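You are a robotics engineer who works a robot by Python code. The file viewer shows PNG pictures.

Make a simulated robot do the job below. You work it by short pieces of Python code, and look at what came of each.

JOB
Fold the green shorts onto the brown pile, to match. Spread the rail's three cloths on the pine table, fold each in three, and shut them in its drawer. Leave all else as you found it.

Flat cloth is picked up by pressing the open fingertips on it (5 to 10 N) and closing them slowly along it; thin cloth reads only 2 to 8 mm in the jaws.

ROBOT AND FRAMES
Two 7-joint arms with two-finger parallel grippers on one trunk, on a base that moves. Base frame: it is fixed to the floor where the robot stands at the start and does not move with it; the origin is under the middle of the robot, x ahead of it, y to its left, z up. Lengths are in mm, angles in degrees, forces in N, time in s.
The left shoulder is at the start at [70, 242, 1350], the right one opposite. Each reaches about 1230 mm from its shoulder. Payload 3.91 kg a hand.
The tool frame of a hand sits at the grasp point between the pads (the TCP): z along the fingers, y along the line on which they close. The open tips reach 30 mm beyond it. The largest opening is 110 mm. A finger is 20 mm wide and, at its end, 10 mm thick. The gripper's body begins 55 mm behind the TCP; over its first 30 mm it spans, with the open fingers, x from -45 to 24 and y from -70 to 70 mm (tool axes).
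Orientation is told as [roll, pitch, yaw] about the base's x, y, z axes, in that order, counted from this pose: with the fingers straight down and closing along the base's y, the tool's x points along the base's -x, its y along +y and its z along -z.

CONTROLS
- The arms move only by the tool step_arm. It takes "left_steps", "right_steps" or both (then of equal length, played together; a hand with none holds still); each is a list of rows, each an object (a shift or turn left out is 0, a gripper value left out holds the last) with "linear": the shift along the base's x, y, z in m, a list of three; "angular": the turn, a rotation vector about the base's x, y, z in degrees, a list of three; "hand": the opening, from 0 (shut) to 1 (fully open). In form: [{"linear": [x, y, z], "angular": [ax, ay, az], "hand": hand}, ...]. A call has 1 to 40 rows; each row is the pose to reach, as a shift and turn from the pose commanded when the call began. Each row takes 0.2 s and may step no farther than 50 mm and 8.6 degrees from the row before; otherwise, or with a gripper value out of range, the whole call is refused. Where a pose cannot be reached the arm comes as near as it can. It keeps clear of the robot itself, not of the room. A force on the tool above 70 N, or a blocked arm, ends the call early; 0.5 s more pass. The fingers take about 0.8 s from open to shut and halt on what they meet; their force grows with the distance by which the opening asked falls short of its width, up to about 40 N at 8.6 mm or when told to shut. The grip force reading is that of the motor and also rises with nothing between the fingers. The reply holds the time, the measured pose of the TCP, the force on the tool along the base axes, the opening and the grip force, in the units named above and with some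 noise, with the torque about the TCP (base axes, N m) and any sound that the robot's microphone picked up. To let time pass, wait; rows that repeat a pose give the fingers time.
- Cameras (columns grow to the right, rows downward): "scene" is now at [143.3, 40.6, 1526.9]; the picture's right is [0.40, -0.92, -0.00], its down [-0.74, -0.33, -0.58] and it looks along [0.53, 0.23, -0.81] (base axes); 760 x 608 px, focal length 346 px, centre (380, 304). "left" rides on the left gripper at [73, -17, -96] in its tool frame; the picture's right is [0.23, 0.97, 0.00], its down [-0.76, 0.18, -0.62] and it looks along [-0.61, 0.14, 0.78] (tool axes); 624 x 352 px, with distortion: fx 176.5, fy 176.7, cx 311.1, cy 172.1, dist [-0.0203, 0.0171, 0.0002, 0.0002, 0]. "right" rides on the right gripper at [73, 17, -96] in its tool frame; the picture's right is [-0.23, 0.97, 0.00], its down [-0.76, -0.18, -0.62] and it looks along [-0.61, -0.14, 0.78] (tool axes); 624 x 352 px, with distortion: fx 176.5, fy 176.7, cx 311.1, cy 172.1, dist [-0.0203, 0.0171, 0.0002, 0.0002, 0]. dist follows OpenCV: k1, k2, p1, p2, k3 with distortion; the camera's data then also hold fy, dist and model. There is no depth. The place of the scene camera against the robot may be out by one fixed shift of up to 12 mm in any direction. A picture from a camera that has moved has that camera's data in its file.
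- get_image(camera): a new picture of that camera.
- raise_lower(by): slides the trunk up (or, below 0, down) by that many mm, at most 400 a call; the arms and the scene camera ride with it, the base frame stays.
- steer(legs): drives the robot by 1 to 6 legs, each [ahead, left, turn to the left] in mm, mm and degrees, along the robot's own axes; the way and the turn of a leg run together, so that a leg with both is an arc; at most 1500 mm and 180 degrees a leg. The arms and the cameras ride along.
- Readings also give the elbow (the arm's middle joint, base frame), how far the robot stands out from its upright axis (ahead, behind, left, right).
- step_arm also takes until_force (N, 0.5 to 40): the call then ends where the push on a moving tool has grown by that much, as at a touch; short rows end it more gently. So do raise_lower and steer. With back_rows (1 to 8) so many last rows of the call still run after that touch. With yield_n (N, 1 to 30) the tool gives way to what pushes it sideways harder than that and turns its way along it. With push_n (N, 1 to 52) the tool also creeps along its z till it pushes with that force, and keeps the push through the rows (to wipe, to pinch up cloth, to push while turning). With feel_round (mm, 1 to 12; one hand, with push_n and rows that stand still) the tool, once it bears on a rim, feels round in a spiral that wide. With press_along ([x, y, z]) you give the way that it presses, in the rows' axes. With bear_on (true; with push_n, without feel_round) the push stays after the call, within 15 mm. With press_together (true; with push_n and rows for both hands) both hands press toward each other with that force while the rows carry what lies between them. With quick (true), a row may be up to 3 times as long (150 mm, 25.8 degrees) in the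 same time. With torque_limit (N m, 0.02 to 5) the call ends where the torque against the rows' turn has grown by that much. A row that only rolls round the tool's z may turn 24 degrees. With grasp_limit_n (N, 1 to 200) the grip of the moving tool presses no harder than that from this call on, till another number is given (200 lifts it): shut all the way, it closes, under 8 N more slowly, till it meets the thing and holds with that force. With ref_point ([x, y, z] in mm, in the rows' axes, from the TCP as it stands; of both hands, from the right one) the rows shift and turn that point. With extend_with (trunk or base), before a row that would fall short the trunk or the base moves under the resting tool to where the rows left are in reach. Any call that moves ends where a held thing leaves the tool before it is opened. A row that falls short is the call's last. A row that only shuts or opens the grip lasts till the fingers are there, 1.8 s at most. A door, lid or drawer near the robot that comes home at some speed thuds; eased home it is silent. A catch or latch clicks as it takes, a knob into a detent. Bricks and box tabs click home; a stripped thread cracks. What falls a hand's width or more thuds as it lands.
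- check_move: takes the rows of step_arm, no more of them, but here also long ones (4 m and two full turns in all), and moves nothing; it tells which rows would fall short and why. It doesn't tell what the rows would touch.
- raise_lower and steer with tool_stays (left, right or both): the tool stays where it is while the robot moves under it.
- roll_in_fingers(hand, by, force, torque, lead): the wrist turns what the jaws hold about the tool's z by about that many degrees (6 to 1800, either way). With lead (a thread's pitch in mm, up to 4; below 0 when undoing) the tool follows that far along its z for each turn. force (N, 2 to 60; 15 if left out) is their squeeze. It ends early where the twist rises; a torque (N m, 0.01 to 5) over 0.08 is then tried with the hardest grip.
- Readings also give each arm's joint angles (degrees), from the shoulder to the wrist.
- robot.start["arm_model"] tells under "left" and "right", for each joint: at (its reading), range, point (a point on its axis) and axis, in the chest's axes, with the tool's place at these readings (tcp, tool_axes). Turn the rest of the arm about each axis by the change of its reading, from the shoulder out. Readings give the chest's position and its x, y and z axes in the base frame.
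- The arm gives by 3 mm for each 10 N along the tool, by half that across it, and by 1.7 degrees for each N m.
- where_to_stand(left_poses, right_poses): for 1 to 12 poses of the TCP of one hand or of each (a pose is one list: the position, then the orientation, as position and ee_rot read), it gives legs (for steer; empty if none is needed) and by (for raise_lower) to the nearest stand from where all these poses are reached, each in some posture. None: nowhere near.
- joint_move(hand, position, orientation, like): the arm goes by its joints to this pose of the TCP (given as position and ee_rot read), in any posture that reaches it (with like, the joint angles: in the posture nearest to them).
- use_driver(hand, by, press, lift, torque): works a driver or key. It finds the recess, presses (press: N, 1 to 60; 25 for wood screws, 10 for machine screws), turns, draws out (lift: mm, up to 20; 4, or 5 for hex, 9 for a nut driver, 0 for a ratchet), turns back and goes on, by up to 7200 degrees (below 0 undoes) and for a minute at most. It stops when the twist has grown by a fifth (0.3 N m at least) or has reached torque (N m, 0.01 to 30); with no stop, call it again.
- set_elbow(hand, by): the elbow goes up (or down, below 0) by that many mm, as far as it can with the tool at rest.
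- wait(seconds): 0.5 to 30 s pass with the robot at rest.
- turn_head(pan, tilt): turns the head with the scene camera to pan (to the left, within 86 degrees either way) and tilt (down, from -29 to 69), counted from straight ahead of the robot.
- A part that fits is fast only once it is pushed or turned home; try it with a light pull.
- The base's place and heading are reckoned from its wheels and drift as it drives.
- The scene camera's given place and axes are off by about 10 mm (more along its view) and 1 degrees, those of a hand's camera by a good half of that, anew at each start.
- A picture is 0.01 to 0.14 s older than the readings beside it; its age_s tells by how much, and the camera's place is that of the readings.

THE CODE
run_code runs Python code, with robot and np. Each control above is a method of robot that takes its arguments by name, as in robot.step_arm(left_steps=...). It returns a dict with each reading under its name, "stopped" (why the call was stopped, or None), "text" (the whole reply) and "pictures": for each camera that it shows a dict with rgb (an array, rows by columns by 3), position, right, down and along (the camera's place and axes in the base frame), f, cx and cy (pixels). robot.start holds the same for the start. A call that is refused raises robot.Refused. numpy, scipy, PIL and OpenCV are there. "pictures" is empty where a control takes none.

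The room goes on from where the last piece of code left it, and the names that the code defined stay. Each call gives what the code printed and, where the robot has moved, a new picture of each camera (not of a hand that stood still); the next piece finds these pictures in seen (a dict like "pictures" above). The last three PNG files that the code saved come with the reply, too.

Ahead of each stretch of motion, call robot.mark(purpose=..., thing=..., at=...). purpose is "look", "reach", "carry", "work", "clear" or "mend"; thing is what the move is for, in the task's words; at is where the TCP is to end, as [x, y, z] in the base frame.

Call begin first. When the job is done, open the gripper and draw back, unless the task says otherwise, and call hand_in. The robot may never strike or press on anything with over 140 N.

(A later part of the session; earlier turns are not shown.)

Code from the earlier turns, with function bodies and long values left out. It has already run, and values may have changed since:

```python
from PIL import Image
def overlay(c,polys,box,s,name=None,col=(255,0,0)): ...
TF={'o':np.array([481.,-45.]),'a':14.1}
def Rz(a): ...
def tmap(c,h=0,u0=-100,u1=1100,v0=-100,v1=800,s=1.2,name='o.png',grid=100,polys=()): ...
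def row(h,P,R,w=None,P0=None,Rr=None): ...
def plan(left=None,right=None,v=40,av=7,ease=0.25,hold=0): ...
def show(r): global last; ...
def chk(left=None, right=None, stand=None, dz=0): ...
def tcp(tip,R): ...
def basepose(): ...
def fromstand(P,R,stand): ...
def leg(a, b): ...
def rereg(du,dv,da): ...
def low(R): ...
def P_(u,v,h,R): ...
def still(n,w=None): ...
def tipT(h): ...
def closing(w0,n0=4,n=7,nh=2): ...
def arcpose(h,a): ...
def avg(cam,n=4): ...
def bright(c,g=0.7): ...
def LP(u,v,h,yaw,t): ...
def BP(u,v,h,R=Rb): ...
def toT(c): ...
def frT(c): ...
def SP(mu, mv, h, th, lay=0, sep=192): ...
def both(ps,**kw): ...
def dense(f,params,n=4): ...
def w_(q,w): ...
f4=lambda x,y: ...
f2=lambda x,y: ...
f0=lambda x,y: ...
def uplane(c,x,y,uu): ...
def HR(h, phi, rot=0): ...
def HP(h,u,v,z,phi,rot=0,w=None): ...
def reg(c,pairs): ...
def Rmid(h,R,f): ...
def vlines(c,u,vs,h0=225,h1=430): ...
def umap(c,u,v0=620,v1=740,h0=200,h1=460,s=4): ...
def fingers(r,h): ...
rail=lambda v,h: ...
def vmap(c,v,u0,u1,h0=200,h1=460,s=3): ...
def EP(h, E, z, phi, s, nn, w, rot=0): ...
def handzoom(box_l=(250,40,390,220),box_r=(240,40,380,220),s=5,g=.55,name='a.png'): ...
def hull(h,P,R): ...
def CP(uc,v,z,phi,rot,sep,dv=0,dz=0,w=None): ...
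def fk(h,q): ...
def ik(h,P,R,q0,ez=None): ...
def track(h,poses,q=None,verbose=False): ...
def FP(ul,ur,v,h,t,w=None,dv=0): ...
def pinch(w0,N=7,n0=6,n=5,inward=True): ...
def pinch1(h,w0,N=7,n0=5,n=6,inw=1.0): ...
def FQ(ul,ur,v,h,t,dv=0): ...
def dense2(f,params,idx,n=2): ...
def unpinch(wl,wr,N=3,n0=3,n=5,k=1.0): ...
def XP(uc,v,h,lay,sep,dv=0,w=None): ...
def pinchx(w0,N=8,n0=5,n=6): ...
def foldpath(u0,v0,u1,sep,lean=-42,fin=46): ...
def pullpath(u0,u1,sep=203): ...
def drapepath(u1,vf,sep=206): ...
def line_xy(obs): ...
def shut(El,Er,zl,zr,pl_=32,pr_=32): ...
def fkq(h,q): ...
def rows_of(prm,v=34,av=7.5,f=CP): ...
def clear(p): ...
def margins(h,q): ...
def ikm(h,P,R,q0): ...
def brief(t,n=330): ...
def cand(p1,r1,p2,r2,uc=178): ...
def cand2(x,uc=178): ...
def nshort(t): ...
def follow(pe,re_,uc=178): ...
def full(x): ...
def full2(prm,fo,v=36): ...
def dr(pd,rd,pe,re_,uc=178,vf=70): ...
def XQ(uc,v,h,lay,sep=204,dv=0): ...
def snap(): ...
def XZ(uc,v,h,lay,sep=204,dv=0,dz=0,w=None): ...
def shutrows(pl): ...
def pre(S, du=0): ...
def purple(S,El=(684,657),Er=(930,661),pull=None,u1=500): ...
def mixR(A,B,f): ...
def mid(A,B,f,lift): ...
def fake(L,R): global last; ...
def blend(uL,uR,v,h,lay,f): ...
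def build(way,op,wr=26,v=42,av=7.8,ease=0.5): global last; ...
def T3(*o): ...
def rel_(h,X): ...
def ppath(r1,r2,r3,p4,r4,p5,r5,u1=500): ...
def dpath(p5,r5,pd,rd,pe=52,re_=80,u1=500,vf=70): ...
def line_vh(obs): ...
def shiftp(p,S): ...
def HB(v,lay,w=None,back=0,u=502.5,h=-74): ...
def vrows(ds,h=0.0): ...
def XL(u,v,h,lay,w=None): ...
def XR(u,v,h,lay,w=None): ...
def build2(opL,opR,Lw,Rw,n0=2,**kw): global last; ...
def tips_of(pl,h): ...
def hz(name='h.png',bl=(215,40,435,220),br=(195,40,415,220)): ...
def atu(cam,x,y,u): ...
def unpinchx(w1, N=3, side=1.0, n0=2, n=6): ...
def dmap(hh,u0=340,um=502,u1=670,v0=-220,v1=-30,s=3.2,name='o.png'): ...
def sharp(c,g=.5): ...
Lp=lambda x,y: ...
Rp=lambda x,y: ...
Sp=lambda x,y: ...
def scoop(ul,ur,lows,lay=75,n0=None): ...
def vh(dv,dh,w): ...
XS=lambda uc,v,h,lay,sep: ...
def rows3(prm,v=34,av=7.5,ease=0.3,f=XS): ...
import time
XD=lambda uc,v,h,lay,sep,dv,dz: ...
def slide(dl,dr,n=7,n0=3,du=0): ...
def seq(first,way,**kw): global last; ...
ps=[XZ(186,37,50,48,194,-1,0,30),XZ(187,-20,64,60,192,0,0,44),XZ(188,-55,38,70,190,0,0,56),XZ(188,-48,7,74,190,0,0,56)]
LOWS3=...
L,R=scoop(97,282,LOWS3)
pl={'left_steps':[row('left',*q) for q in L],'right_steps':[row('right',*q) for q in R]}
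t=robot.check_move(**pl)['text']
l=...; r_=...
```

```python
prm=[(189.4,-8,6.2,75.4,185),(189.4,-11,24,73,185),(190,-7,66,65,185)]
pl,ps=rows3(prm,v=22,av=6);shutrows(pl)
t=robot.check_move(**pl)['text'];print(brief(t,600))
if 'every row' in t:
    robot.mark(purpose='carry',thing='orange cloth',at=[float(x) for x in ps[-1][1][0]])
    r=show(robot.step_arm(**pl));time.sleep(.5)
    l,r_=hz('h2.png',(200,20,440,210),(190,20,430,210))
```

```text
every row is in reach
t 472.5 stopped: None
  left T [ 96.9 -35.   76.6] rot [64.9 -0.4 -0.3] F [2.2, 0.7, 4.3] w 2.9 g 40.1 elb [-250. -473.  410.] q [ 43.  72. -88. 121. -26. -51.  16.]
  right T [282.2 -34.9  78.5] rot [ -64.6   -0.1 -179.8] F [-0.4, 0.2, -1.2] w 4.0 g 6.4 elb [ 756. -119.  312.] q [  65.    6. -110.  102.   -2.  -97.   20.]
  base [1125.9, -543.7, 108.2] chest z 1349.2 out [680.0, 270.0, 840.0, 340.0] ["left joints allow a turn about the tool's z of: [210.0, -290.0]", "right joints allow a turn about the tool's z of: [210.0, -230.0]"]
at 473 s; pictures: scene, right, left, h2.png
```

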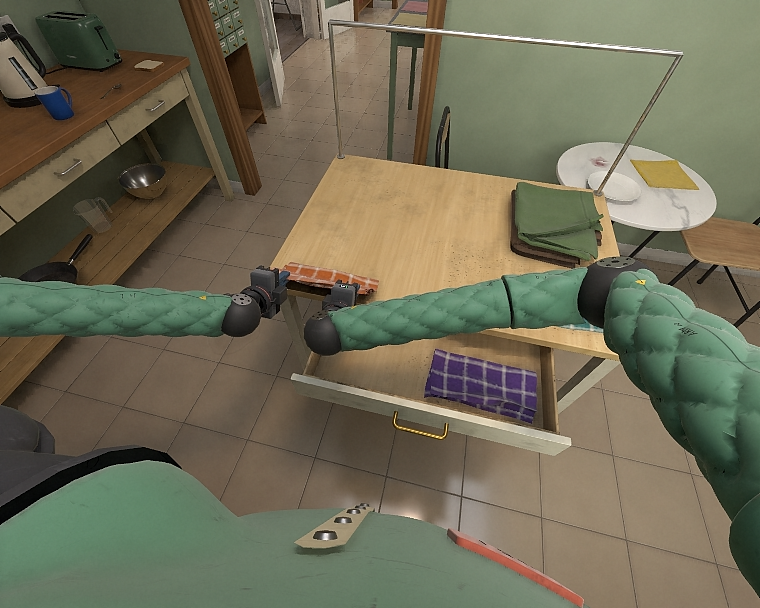

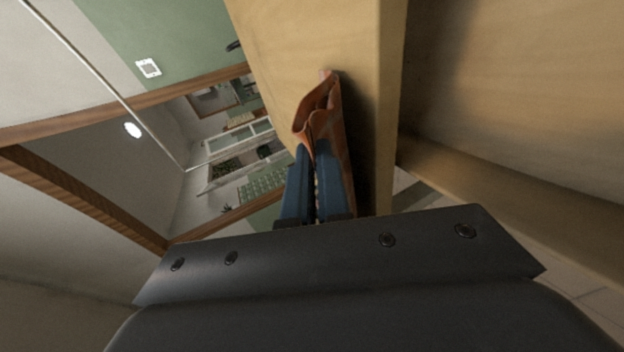

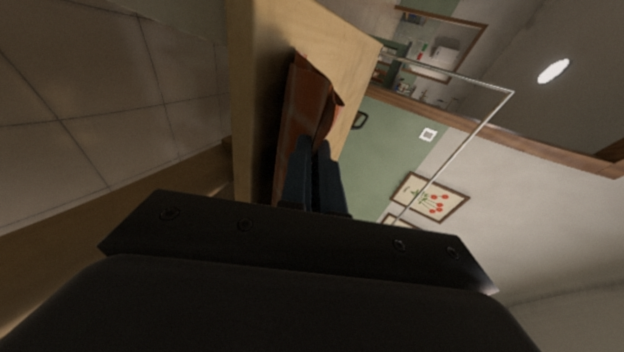

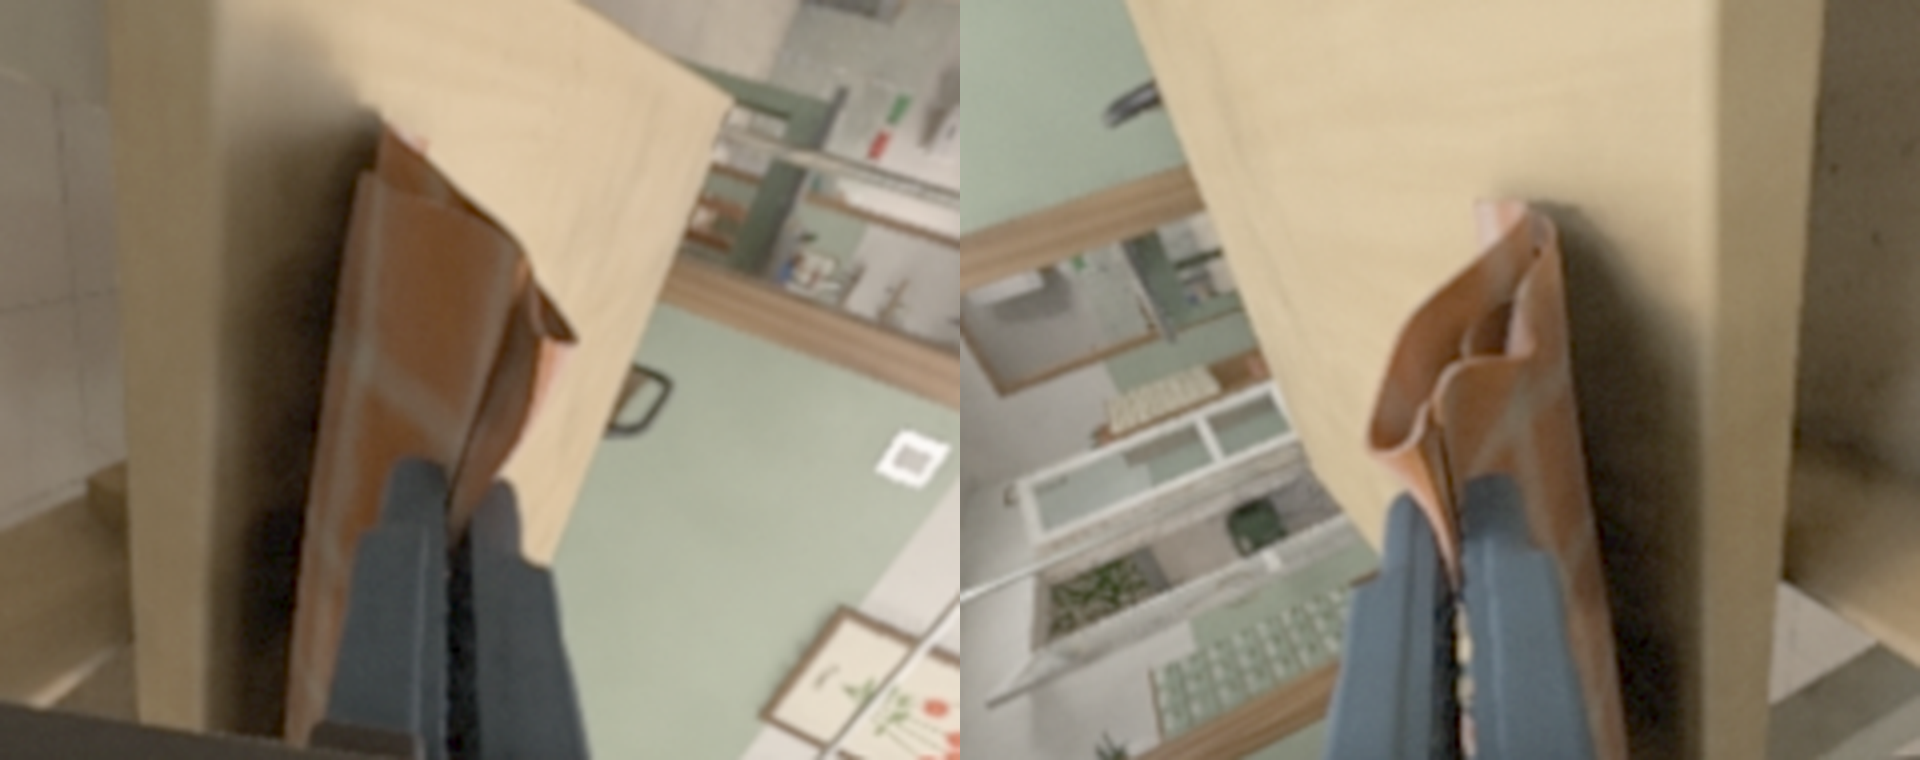

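```python
prm=[(190,-7,66,65,185,0,0),(204,-4,146,48,185,0,0),(292,-22,148,40,185,0,0),(362,-33,112,32,185,0,0),(371,-35,62,28,185,0,0),(371,-36,17,25,185,0,0),(371,-58,-13,20,185,0,0),(371,-103,-57,12,185,0,0),(371,-150,-92,5,185,0,0)]
pl,ps=rows3(prm,v=24,av=6,f=XD);shutrows(pl)
print(len(pl['left_steps']),tips_of(pl,'left'));t=robot.check_move(**pl)['text'];print(brief(t,600))
if 'every row' in t:
    robot.mark(purpose='carry',thing='orange cloth',at=[float(x) for x in ps[-1][1][0]])
    r=show(robot.step_arm(**pl));time.sleep(1)
    l,r_=hz('h2.png',(190,20,450,220),(170,20,430,220))
    dmap(-100,u0=195,um=371,u1=540,v0=-220,v1=0,s=4,name='d.png')
```

```text
25 [[98.0, -7.0, 77.0], [98.0, -6.0, 91.0], [100.0, -6.0, 105.0], [101.0, -4.0, 120.0], [106.0, -4.0, 138.0], [115.0, -4.0, 147.0], [136.0, -8.0, 147.0], [159.0, -13.0, 148.0], [182.0, -18.0, 148.0], [206.0, -23.0, 147.0], [231.0, -27.0, 140.0], [255.0, -31.0, 128.0], [271.0, -33.0, 108.0], [277.0, -34.0, 81.0], [279.0, -35.0, 55.0], [279.0, -36.0, 30.0], [278.0, -40.0, 7.0], [278.0, -56.0, -11.0], [278.0, -71.0, -27.0], [279.0, -85.0, -41.0], [279.0, -99.0, -54.0], [278.0, -112.0, -65.0], [278.0, -125.0, -75.0], [278.0, -138.0, -84.0], [278.0, -150.0, -92.0]]
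every row is in reach
t 478.2 stopped: None
  left T [ 279.3 -151.8  -59.3] rot [ 4.9  0.3 -0. ] F [0.1, 1.4, 6.9] w 2.9 g 40.2 elb [-153. -334.  324.] q [ 51.  52. -96. 118.  44. -69. -15.]
  right T [ 464.  -152.5  -62.2] rot [  -5.1    0.1 -180.1] F [-0.3, -0.3, -0.1] w 4.0 g 5.5 elb [ 949. -205.  255.] q [  54.   27. -100.  110.   44.  -78.    1.]
  base [1125.9, -543.7, 108.2] chest z 1349.9 out [580.0, 270.0, 730.0, 530.0] ["left joints allow a turn about the tool's z of: [180.0, -260.0]", "right joints allow a turn about the tool's z of: [240.0, -200.0]"]
at 478 s; pictures: scene, right, left, d.png
```

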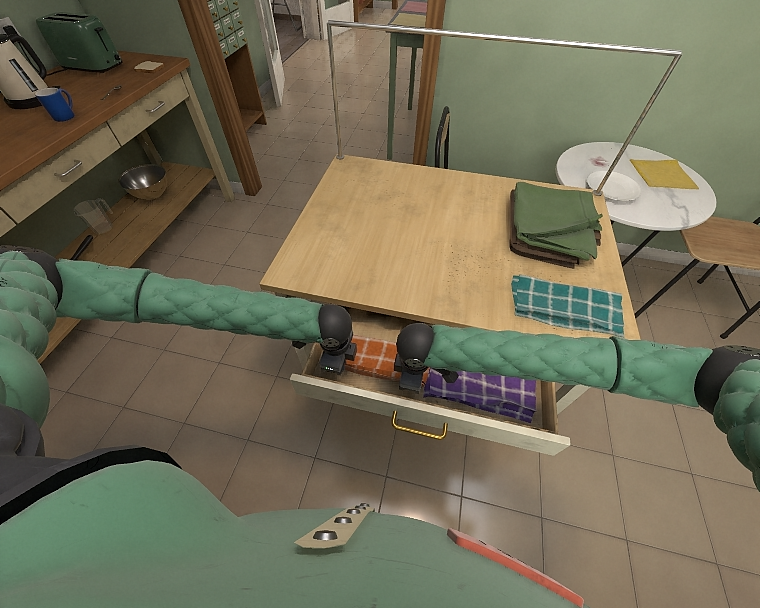

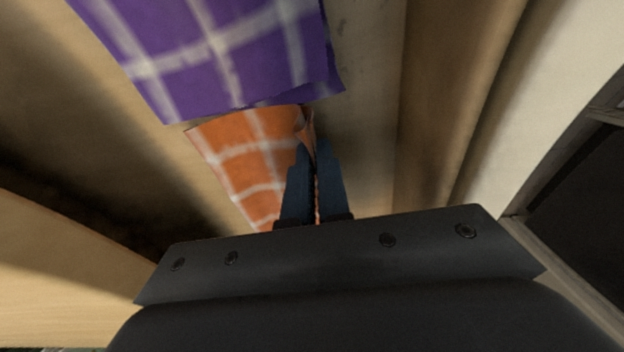

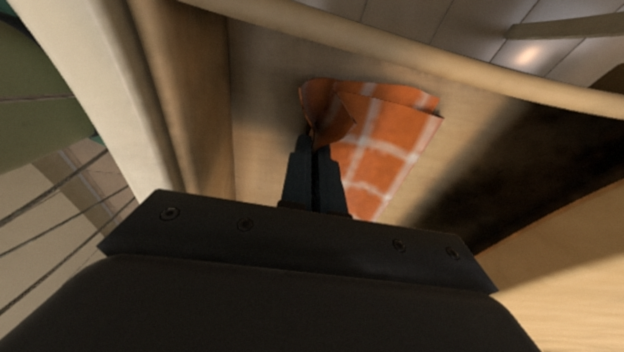

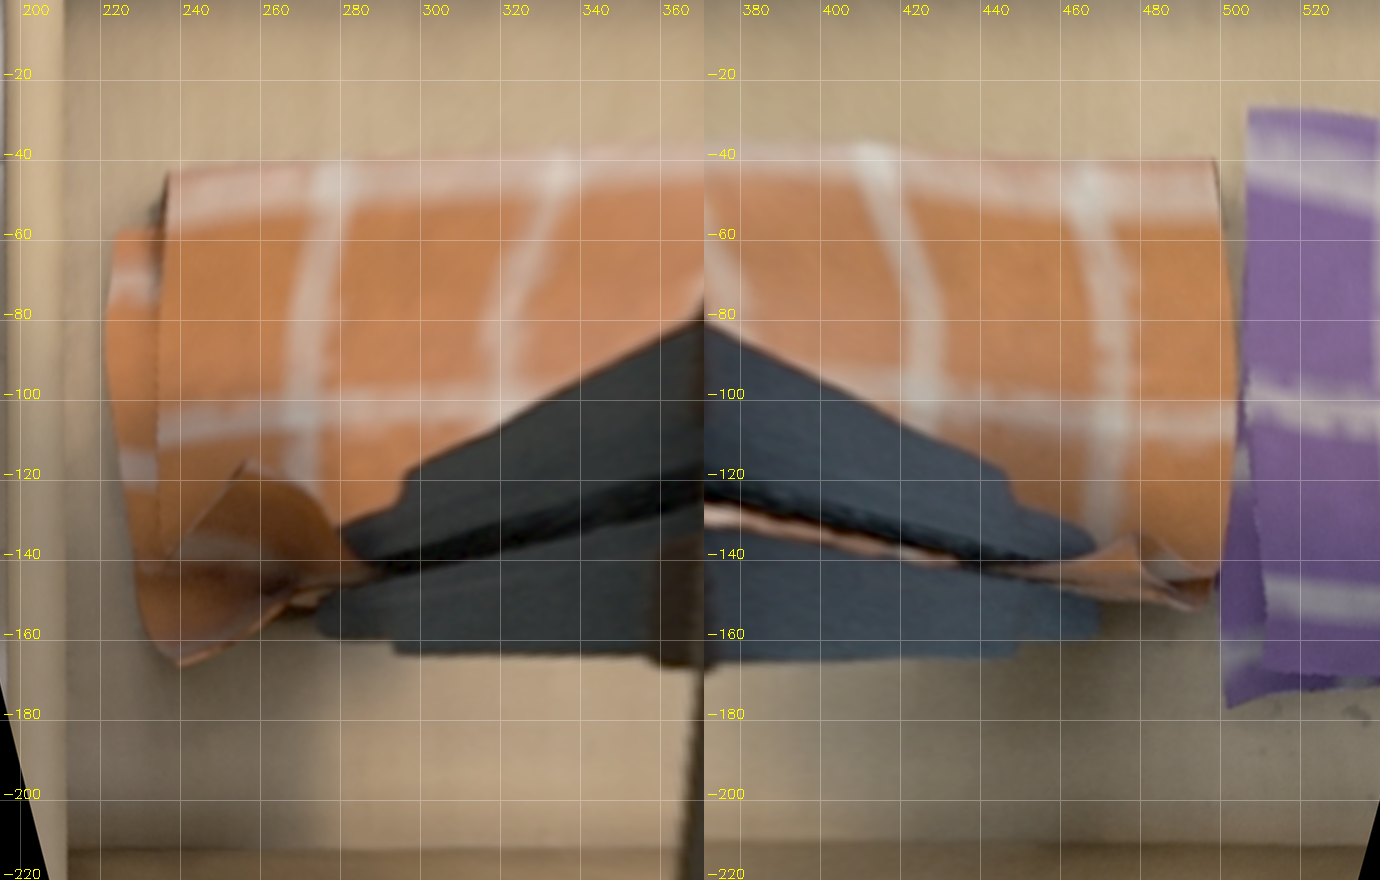

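```python
ps=[XZ(371,-160,-89,5,185,0,0,22),XZ(371,-171,-90,-2,185,0,0,24),XZ(371,-172,-55,-2,185,0,0,24),XZ(400,-150,18,6,188,0,0,24)]
pl=seq([ps[0],ps[0],ps[1]],ps[2:],v=28,av=7,ease=0.25)
print(len(pl['left_steps']),tips_of(pl,'left'));t=robot.check_move(**pl)['text'];print(brief(t,600))
if 'every row' in t:
    robot.mark(purpose='clear',thing='orange cloth',at=[float(x) for x in ps[-1][1][0]])
    r=show(robot.step_arm(**pl));time.sleep(.5)
    l,r_=hz('h2.png',(190,20,450,220),(170,20,430,220))
    dmap(-100,u0=195,um=400,u1=540,v0=-220,v1=0,s=4,name='d.png')
```

```text
8 [[279.0, -160.0, -89.0], [279.0, -160.0, -89.0], [278.0, -171.0, -90.0], [278.0, -172.0, -71.0], [279.0, -171.0, -47.0], [285.0, -166.0, -20.0], [296.0, -158.0, 2.0], [306.0, -150.0, 18.0]]
every row is in reach
t 480.5 stopped: None
  left T [ 305.3 -154.    45.8] rot [ 5.9  0.2 -0. ] F [-0.1, -0.4, 0.1] w 24.5 g 0.0 elb [-160. -316.  360.] q [ 57.  54. -94. 127.  49. -78. -11.]
  right T [ 493.2 -152.6   47.7] rot [  -5.7    0.  -179.6] F [0.0, -0.3, -1.0] w 23.8 g 0.0 elb [ 991. -190.  312.] q [ 60.  32. -97. 121.  50. -84.   3.]
  base [1125.9, -543.7, 108.2] chest z 1349.0 out [590.0, 270.0, 740.0, 570.0] ["left joints allow a turn about the tool's z of: [180.0, -260.0]", "right joints allow a turn about the tool's z of: [240.0, -200.0]"]
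at 481 s; pictures: scene, right, left, d.png
```

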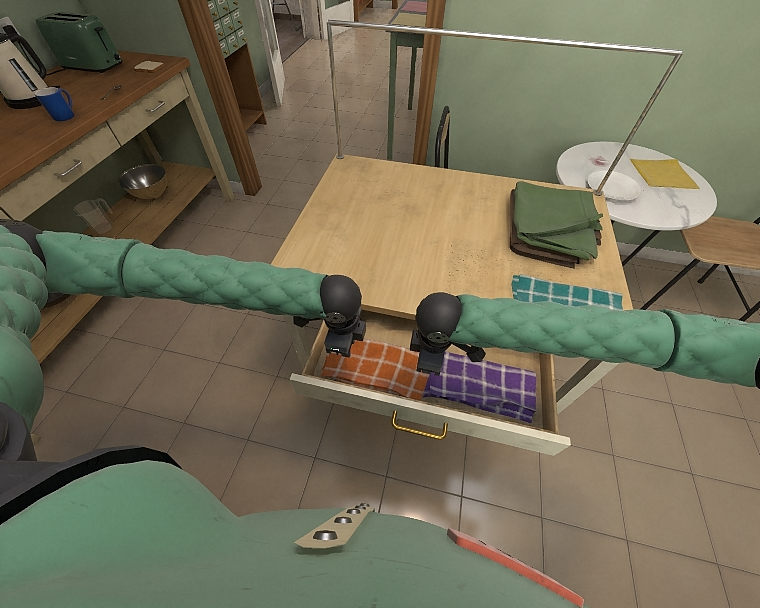

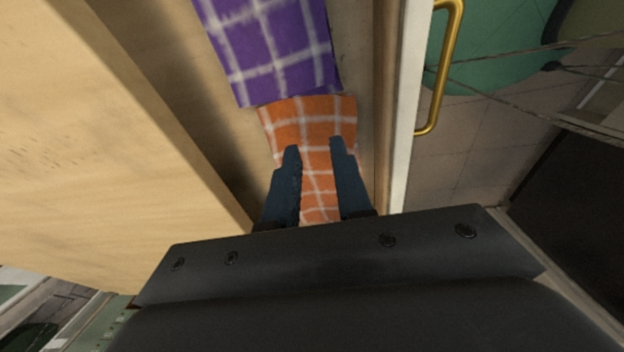

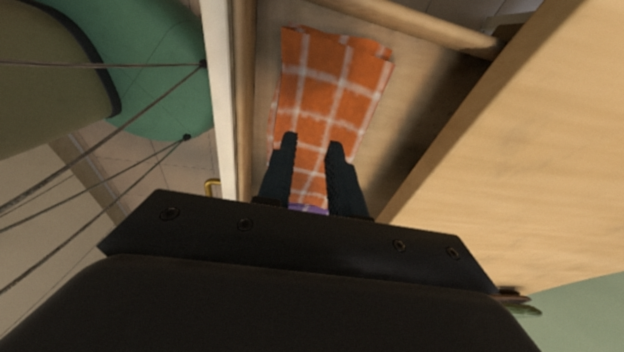

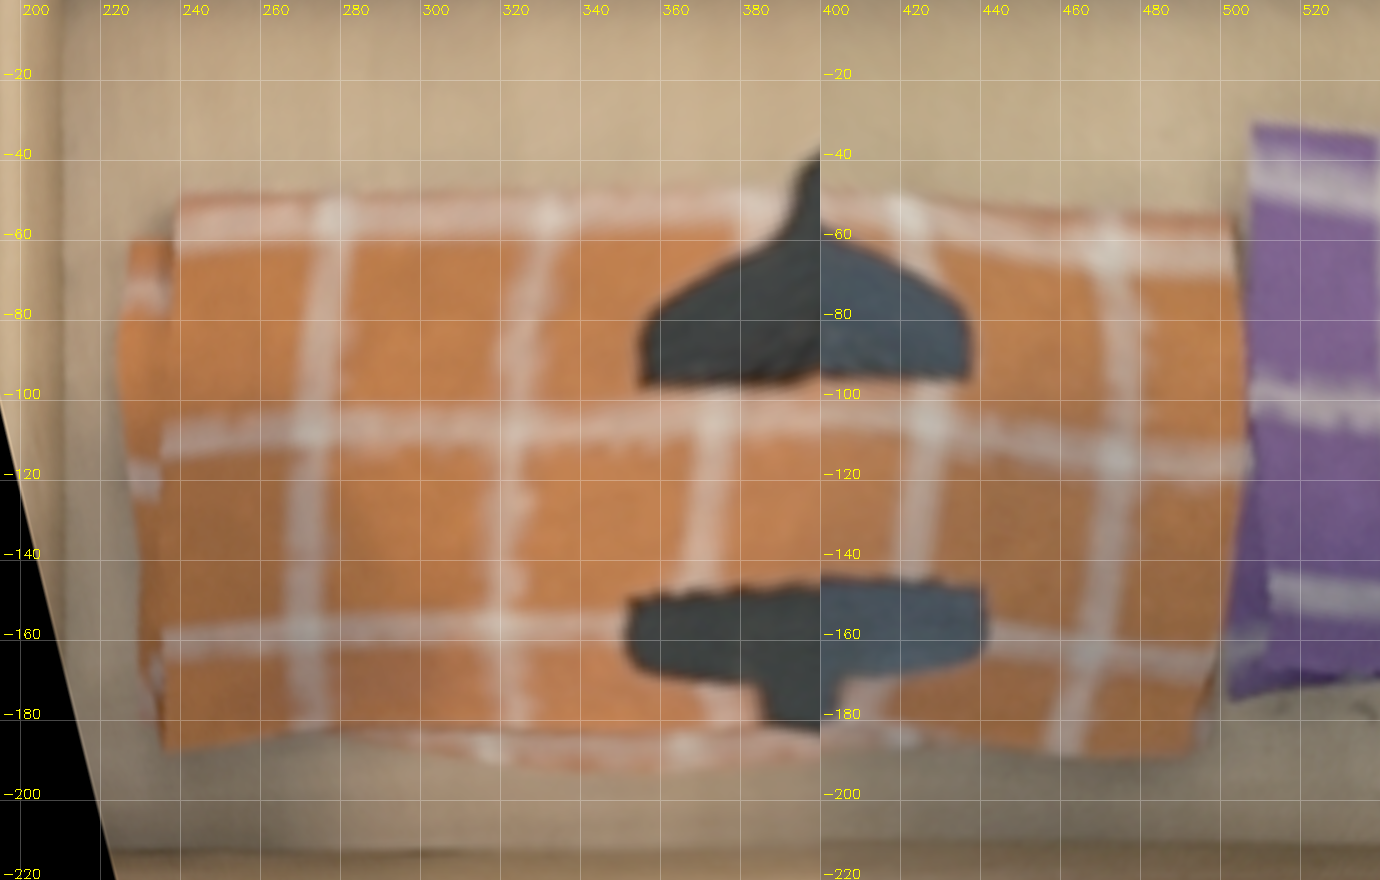

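```python
for q in [(125,62,42),(40,21,42),(-48,7,74),(-9,4,75),(-4,146,46)]:
    a=XP(830,*q,200);print(q,brief(chk([a[0]],[a[1]]),260))
ps=[XP(450,-120,72,12,192,0,24),XP(630,0,108,28,196,0,23),XP(785,100,88,40,200,0,23),XP(830,124,62,42,200,0,23)]
pl=plan([q[0] for q in ps],[q[1] for q in ps],v=38,av=7.5,ease=0.3)
print(len(pl['left_steps']),tips_of(pl,'right'));t=robot.check_move(**pl)['text'];print(brief(t,600))
if 'every row' in t:
    robot.mark(purpose='reach',thing='teal cloth',at=[float(x) for x in ps[-1][1][0]])
    r=show(robot.step_arm(**pl));time.sleep(.5)
    dmap(5,u0=660,um=830,u1=1000,v0=-10,v1=230,s=4,name='d.png')
    l,r_=hz('h2.png',(170,30,420,230),(200,30,450,230))
```

```text
(125, 62, 42) every row is in reach
(40, 21, 42) every row is in reach
(-48, 7, 74) every row is in reach
(-9, 4, 75) every row is in reach
(-4, 146, 46) every row is in reach
17 [[507.0, -142.0, 36.0], [523.0, -134.0, 55.0], [540.0, -123.0, 69.0], [562.0, -110.0, 78.0], [588.0, -94.0, 86.0], [618.0, -74.0, 94.0], [651.0, -51.0, 100.0], [687.0, -27.0, 105.0], [723.0, -4.0, 108.0], [757.0, 19.0, 108.0], [790.0, 41.0, 105.0], [821.0, 61.0, 101.0], [849.0, 78.0, 96.0], [873.0, 93.0, 91.0], [894.0, 105.0, 85.0], [913.0, 115.0, 74.0], [930.0, 124.0, 62.0]]
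every row is in reach
t 485.1 stopped: None
  left T [730.8 104.4  83.3] rot [42.   0.  -0.1] F [1.2, -0.1, 2.8] w 24.5 g 0.0 elb [ 239. -122.  313.] q [ 64.   5. -94.  86.  21. -80.   0.]
  right T [930.7 104.1  83.2] rot [ -42.1    0.  -180.4] F [0.1, -0.1, -0.8] w 23.8 g 0.0 elb [1220. -381.  439.] q [ 64.  66. -93. 107.  26. -44. -18.]
  base [1125.9, -543.7, 108.2] chest z 1349.2 out [820.0, 270.0, 320.0, 810.0] ["left joints allow a turn about the tool's z of: [210.0, -170.0]", "right joints allow a turn about the tool's z of: [290.0, -190.0]"]
at 485 s; pictures: scene, right, left, d.png, h2.png
```

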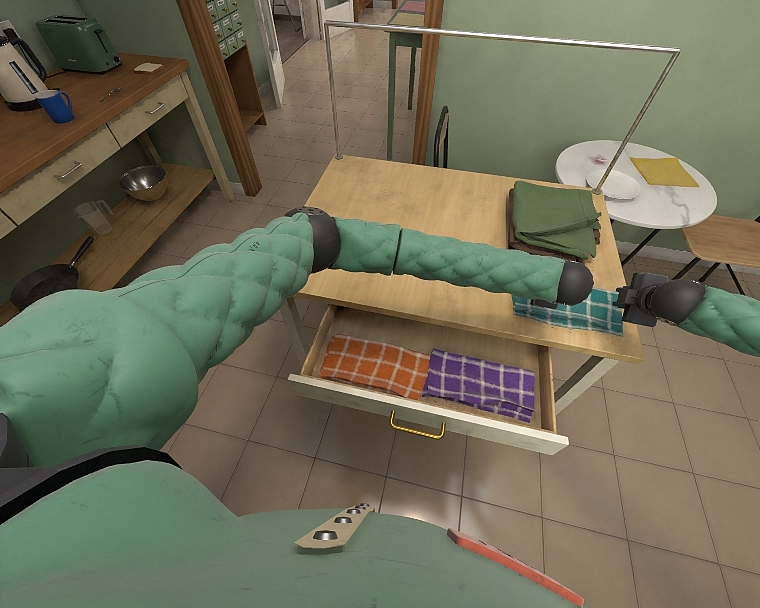

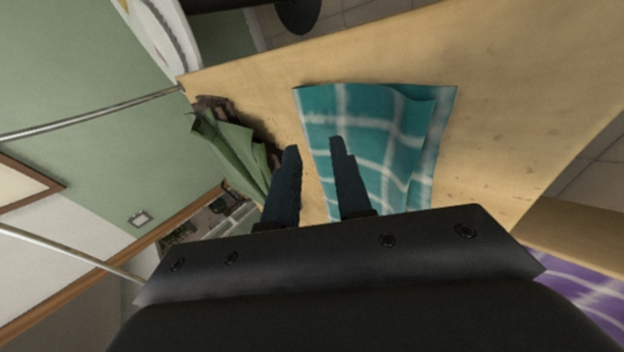

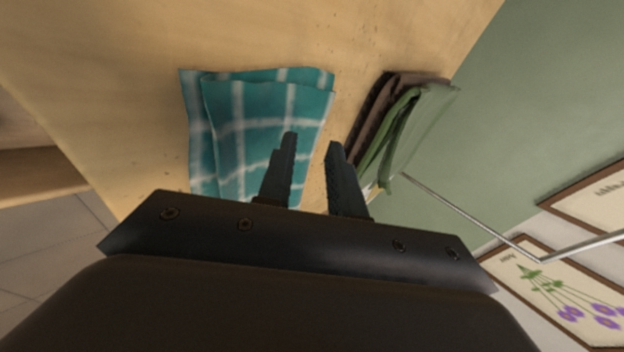

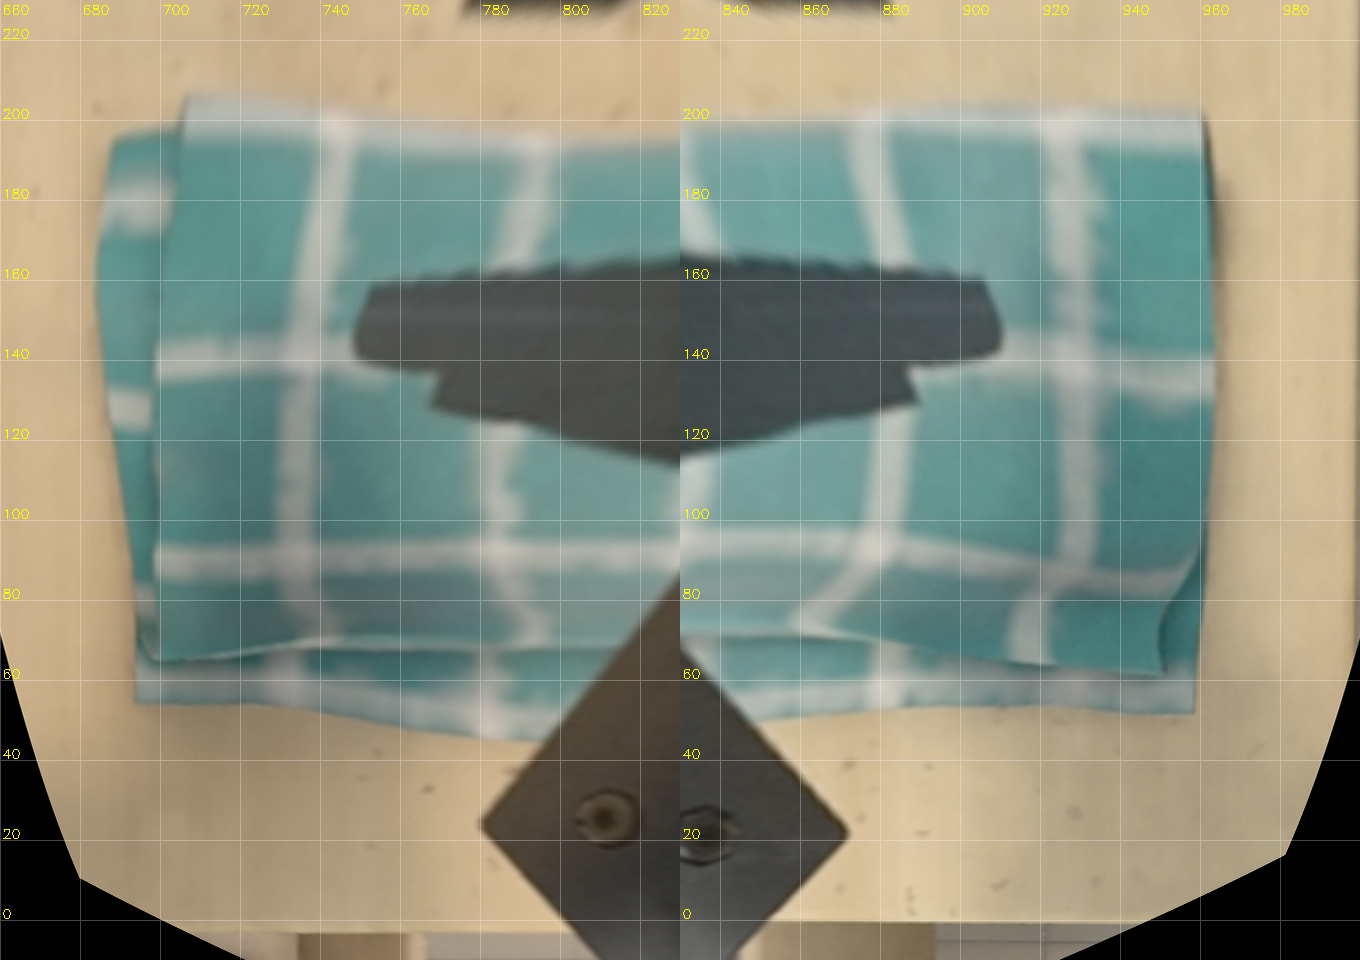

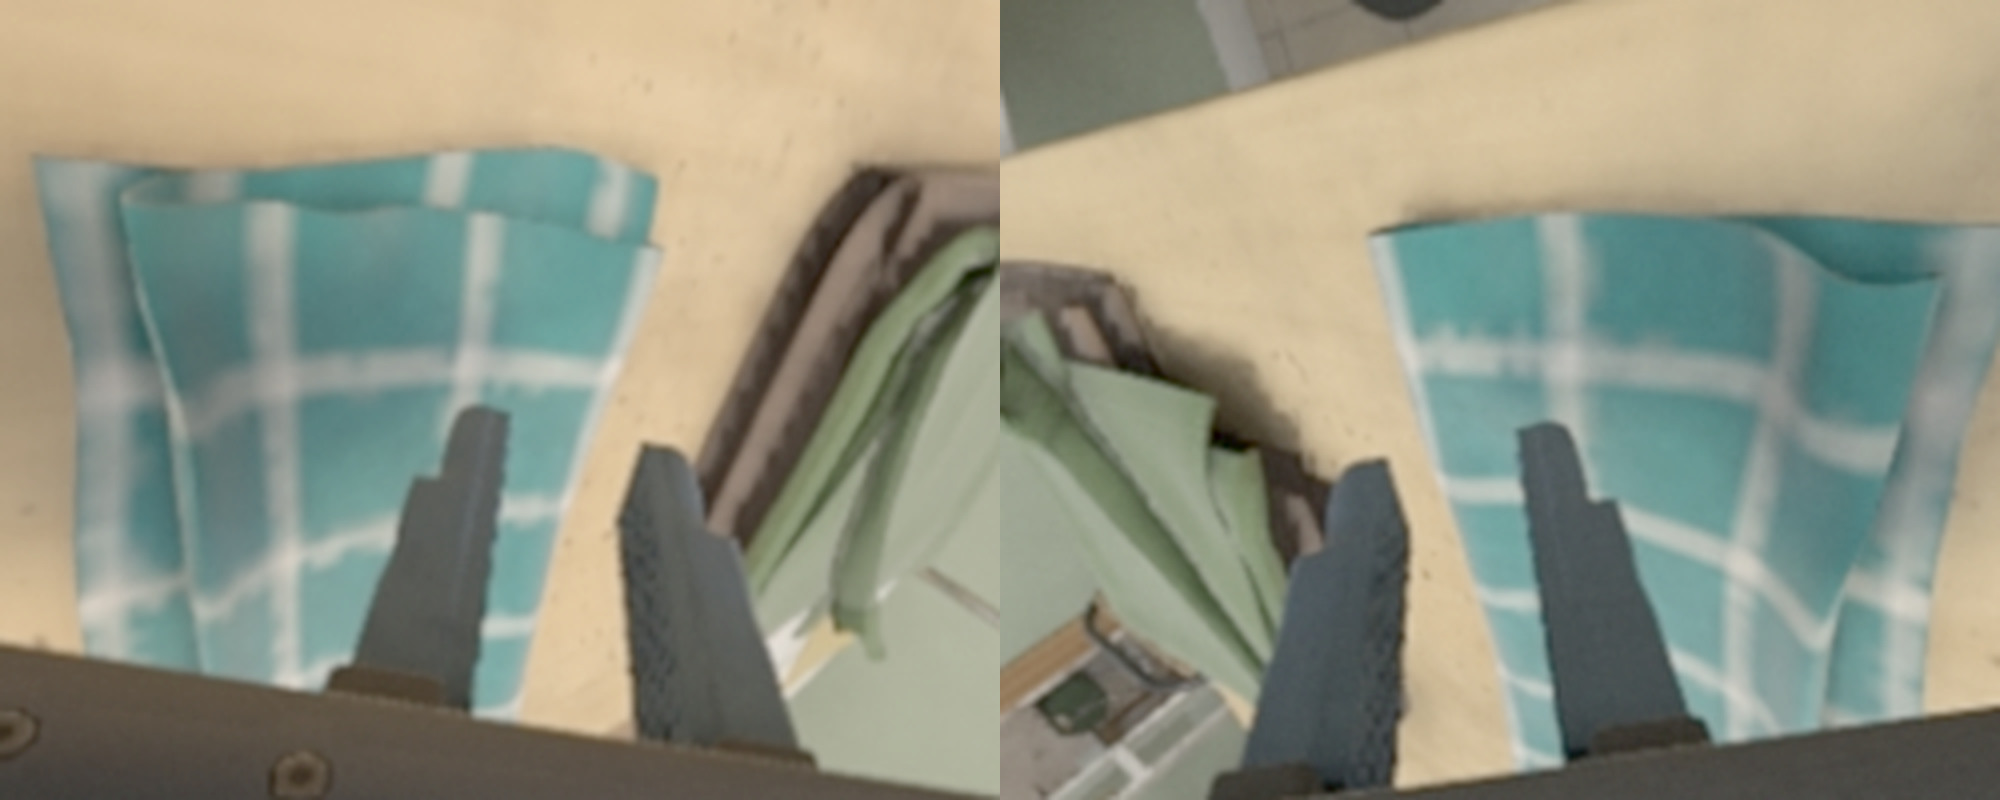

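```python
ps=[XZ(828,121,24,42,202,0,0,23)]
robot.mark(purpose='reach',thing='teal cloth',at=[float(x) for x in ps[-1][1][0]])
r=both(ps,v=20)
robot.mark(purpose='work',thing='teal cloth',at=[float(x) for x in ps[-1][1][0]+Rz(TF['a'])@np.array([0,-81,0])])
r=show(robot.step_arm(**slide(-84,-81,n=8),push_n=6,press_along=[0,0,-1]))
time.sleep(.5)
l,r_=hz('h2.png',(190,40,430,230),(200,40,440,230))
Image.fromarray(np.hstack([tmap(bright(l,.6),3,660,830,-60,130,4,None,10),tmap(bright(r_,.6),3,830,1000,-60,130,4,None,10)])).save('d.png')
```

```text
t 486.1 stopped: None
  left T [726.9 100.4  46.6] rot [42.   0.  -0.1] F [1.1, 0.4, 2.7] w 24.5 g 0.0 elb [ 241. -131.  295.] q [ 62.   5. -95.  84.  19. -78.   1.]
  right T [928.8 100.4  46.2] rot [ -42.1   -0.1 -179.9] F [-0.1, -0.1, -0.9] w 23.8 g 0.0 elb [1214. -375.  425.] q [ 61.  65. -94. 104.  23. -41. -16.]
  base [1125.9, -543.7, 108.2] chest z 1349.2 out [810.0, 270.0, 320.0, 810.0] ["left joints allow a turn about the tool's z of: [210.0, -170.0]", "right joints allow a turn about the tool's z of: [290.0, -190.0]"]
t 488.7 stopped: None
  left T [726.8  15.9  43.2] rot [42.1  0.  -0.2] F [0.2, 1.7, 8.2] w 23.8 g 0.0 elb [ 230. -146.  270.] q [ 59.   6. -96.  93.  16. -85.   5.]
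  right T [928.7  20.3  42.8] rot [ -42.4    0.  -179.9] F [-0.6, 1.7, 5.4] w 23.0 g 0.0 elb [1235. -425.  431.] q [ 56.  70. -93. 113.  15. -44. -10.]
  base [1125.9, -543.7, 108.2] chest z 1349.3 out [730.0, 270.0, 330.0, 830.0] ["left joints allow a turn about the tool's z of: [220.0, -160.0]", "right joints allow a turn about the tool's z of: [290.0, -190.0]"]
at 489 s; pictures: scene, right, left, h2.png, d.png
```

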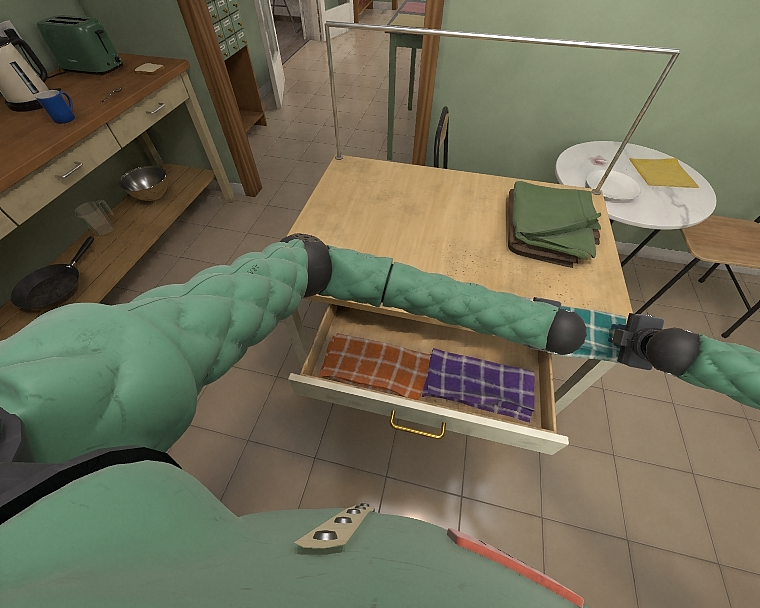

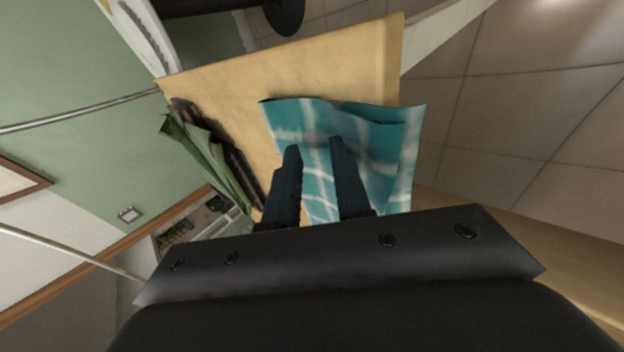

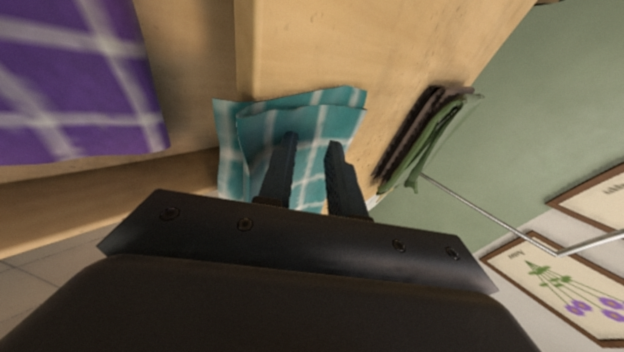

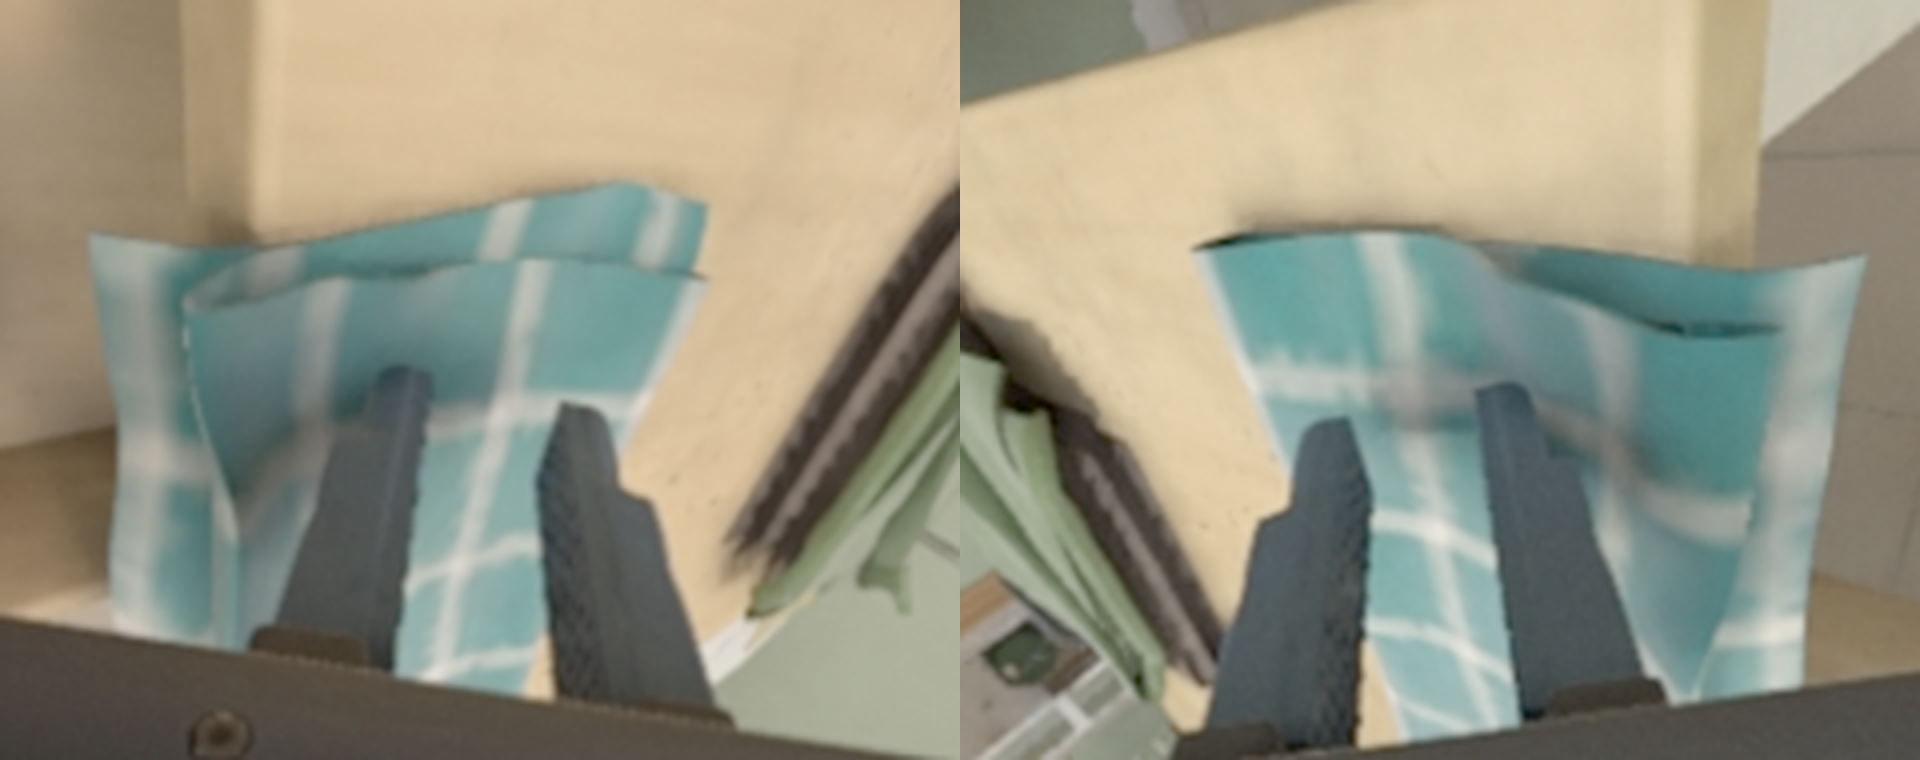

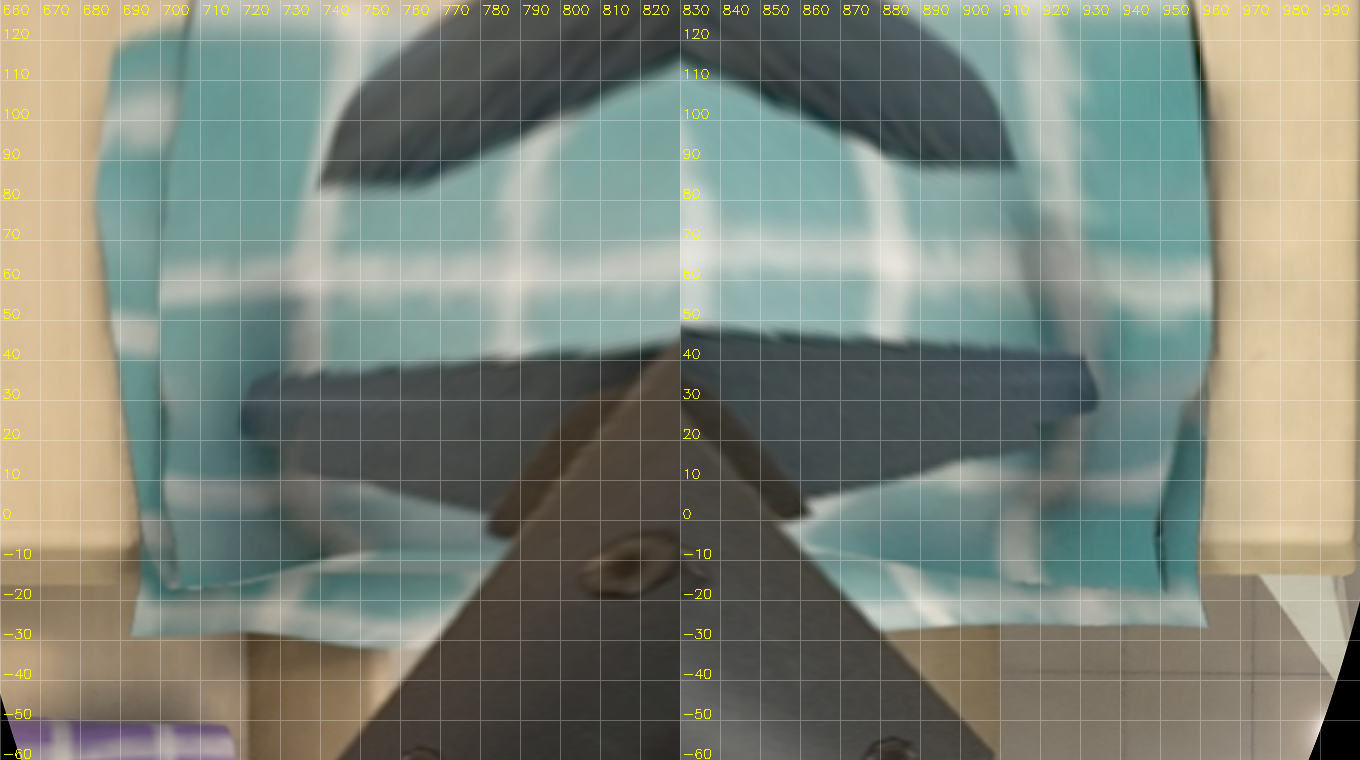

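```python
r=show(robot.step_arm(**slide(-5,-3,n=1,n0=0),push_n=6,press_along=[0,0,-1]))
ps=[XZ(827,33,50,48,204,-2,0,30),XZ(826,-24,64,60,206,0,0,44),XZ(826,-62,38,70,206,0,0,56),XZ(826,-54,6,74,206,0,0,56)]
pl=plan([q[0] for q in ps],[q[1] for q in ps],v=30,av=7.5,ease=0.25)
print(len(pl['left_steps']),tips_of(pl,'left'));t=robot.check_move(**pl)['text'];print(brief(t,600))
if 'every row' in t:
    robot.mark(purpose='reach',thing='teal cloth',at=[float(x) for x in ps[-1][1][0]])
    r=show(robot.step_arm(**pl));time.sleep(.5)
    l=avg('left',3);r_=avg('right',3)
    Image.fromarray(np.hstack([overlay(bright(l,.55),[],(250,60,390,220),7),overlay(bright(r_,.55),[],(240,60,380,220),7)])).save('h2.png')
    c=avg('scene',3);tmap(bright(c,.8),4,660,1010,-70,160,4,'o.png',10)
```

```text
t 489.5 stopped: None
  left T [726.7  11.   43.4] rot [42.1  0.  -0.2] F [0.8, 1.4, 6.5] w 24.1 g 0.1 elb [ 228. -146.  269.] q [ 59.   6. -96.  94.  16. -85.   5.]
  right T [928.5  17.8  42.8] rot [ -42.4    0.  -179.8] F [-0.7, 1.9, 6.0] w 23.0 g 0.0 elb [1236. -426.  431.] q [ 56.  71. -93. 113.  15. -44. -10.]
  base [1125.9, -543.7, 108.2] chest z 1349.2 out [730.0, 270.0, 330.0, 830.0] ["left joints allow a turn about the tool's z of: [220.0, -160.0]", "right joints allow a turn about the tool's z of: [290.0, -190.0]"]
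7 [[725.0, 32.0, 45.0], [724.0, 24.0, 55.0], [723.0, -6.0, 62.0], [723.0, -36.0, 62.0], [723.0, -60.0, 44.0], [723.0, -61.0, 26.0], [723.0, -54.0, 6.0]]
every row is in reach
t 492.6 stopped: None
  left T [723.1 -82.8  13.8] rot [73.8  0.1  0.1] F [2.3, 1.0, 5.2] w 56.9 g 0.2 elb [ 258. -167.  237.] q [  56.    3. -113.   96.  -18. -100.   21.]
  right T [929.6 -84.4  11.2] rot [ -73.7   -0.3 -179.9] F [0.3, 0.2, -1.0] w 57.2 g 0.1 elb [1244. -492.  389.] q [ 34.  72. -90. 116. -50. -56.  34.]
  base [1125.9, -543.8, 108.2] chest z 1348.5 out [630.0, 270.0, 320.0, 840.0] ["left joints allow a turn about the tool's z of: [230.0, -190.0]", "right joints allow a turn about the tool's z of: [140.0, -210.0]"]
at 493 s; pictures: scene, right, left, h2.png, o.png
```

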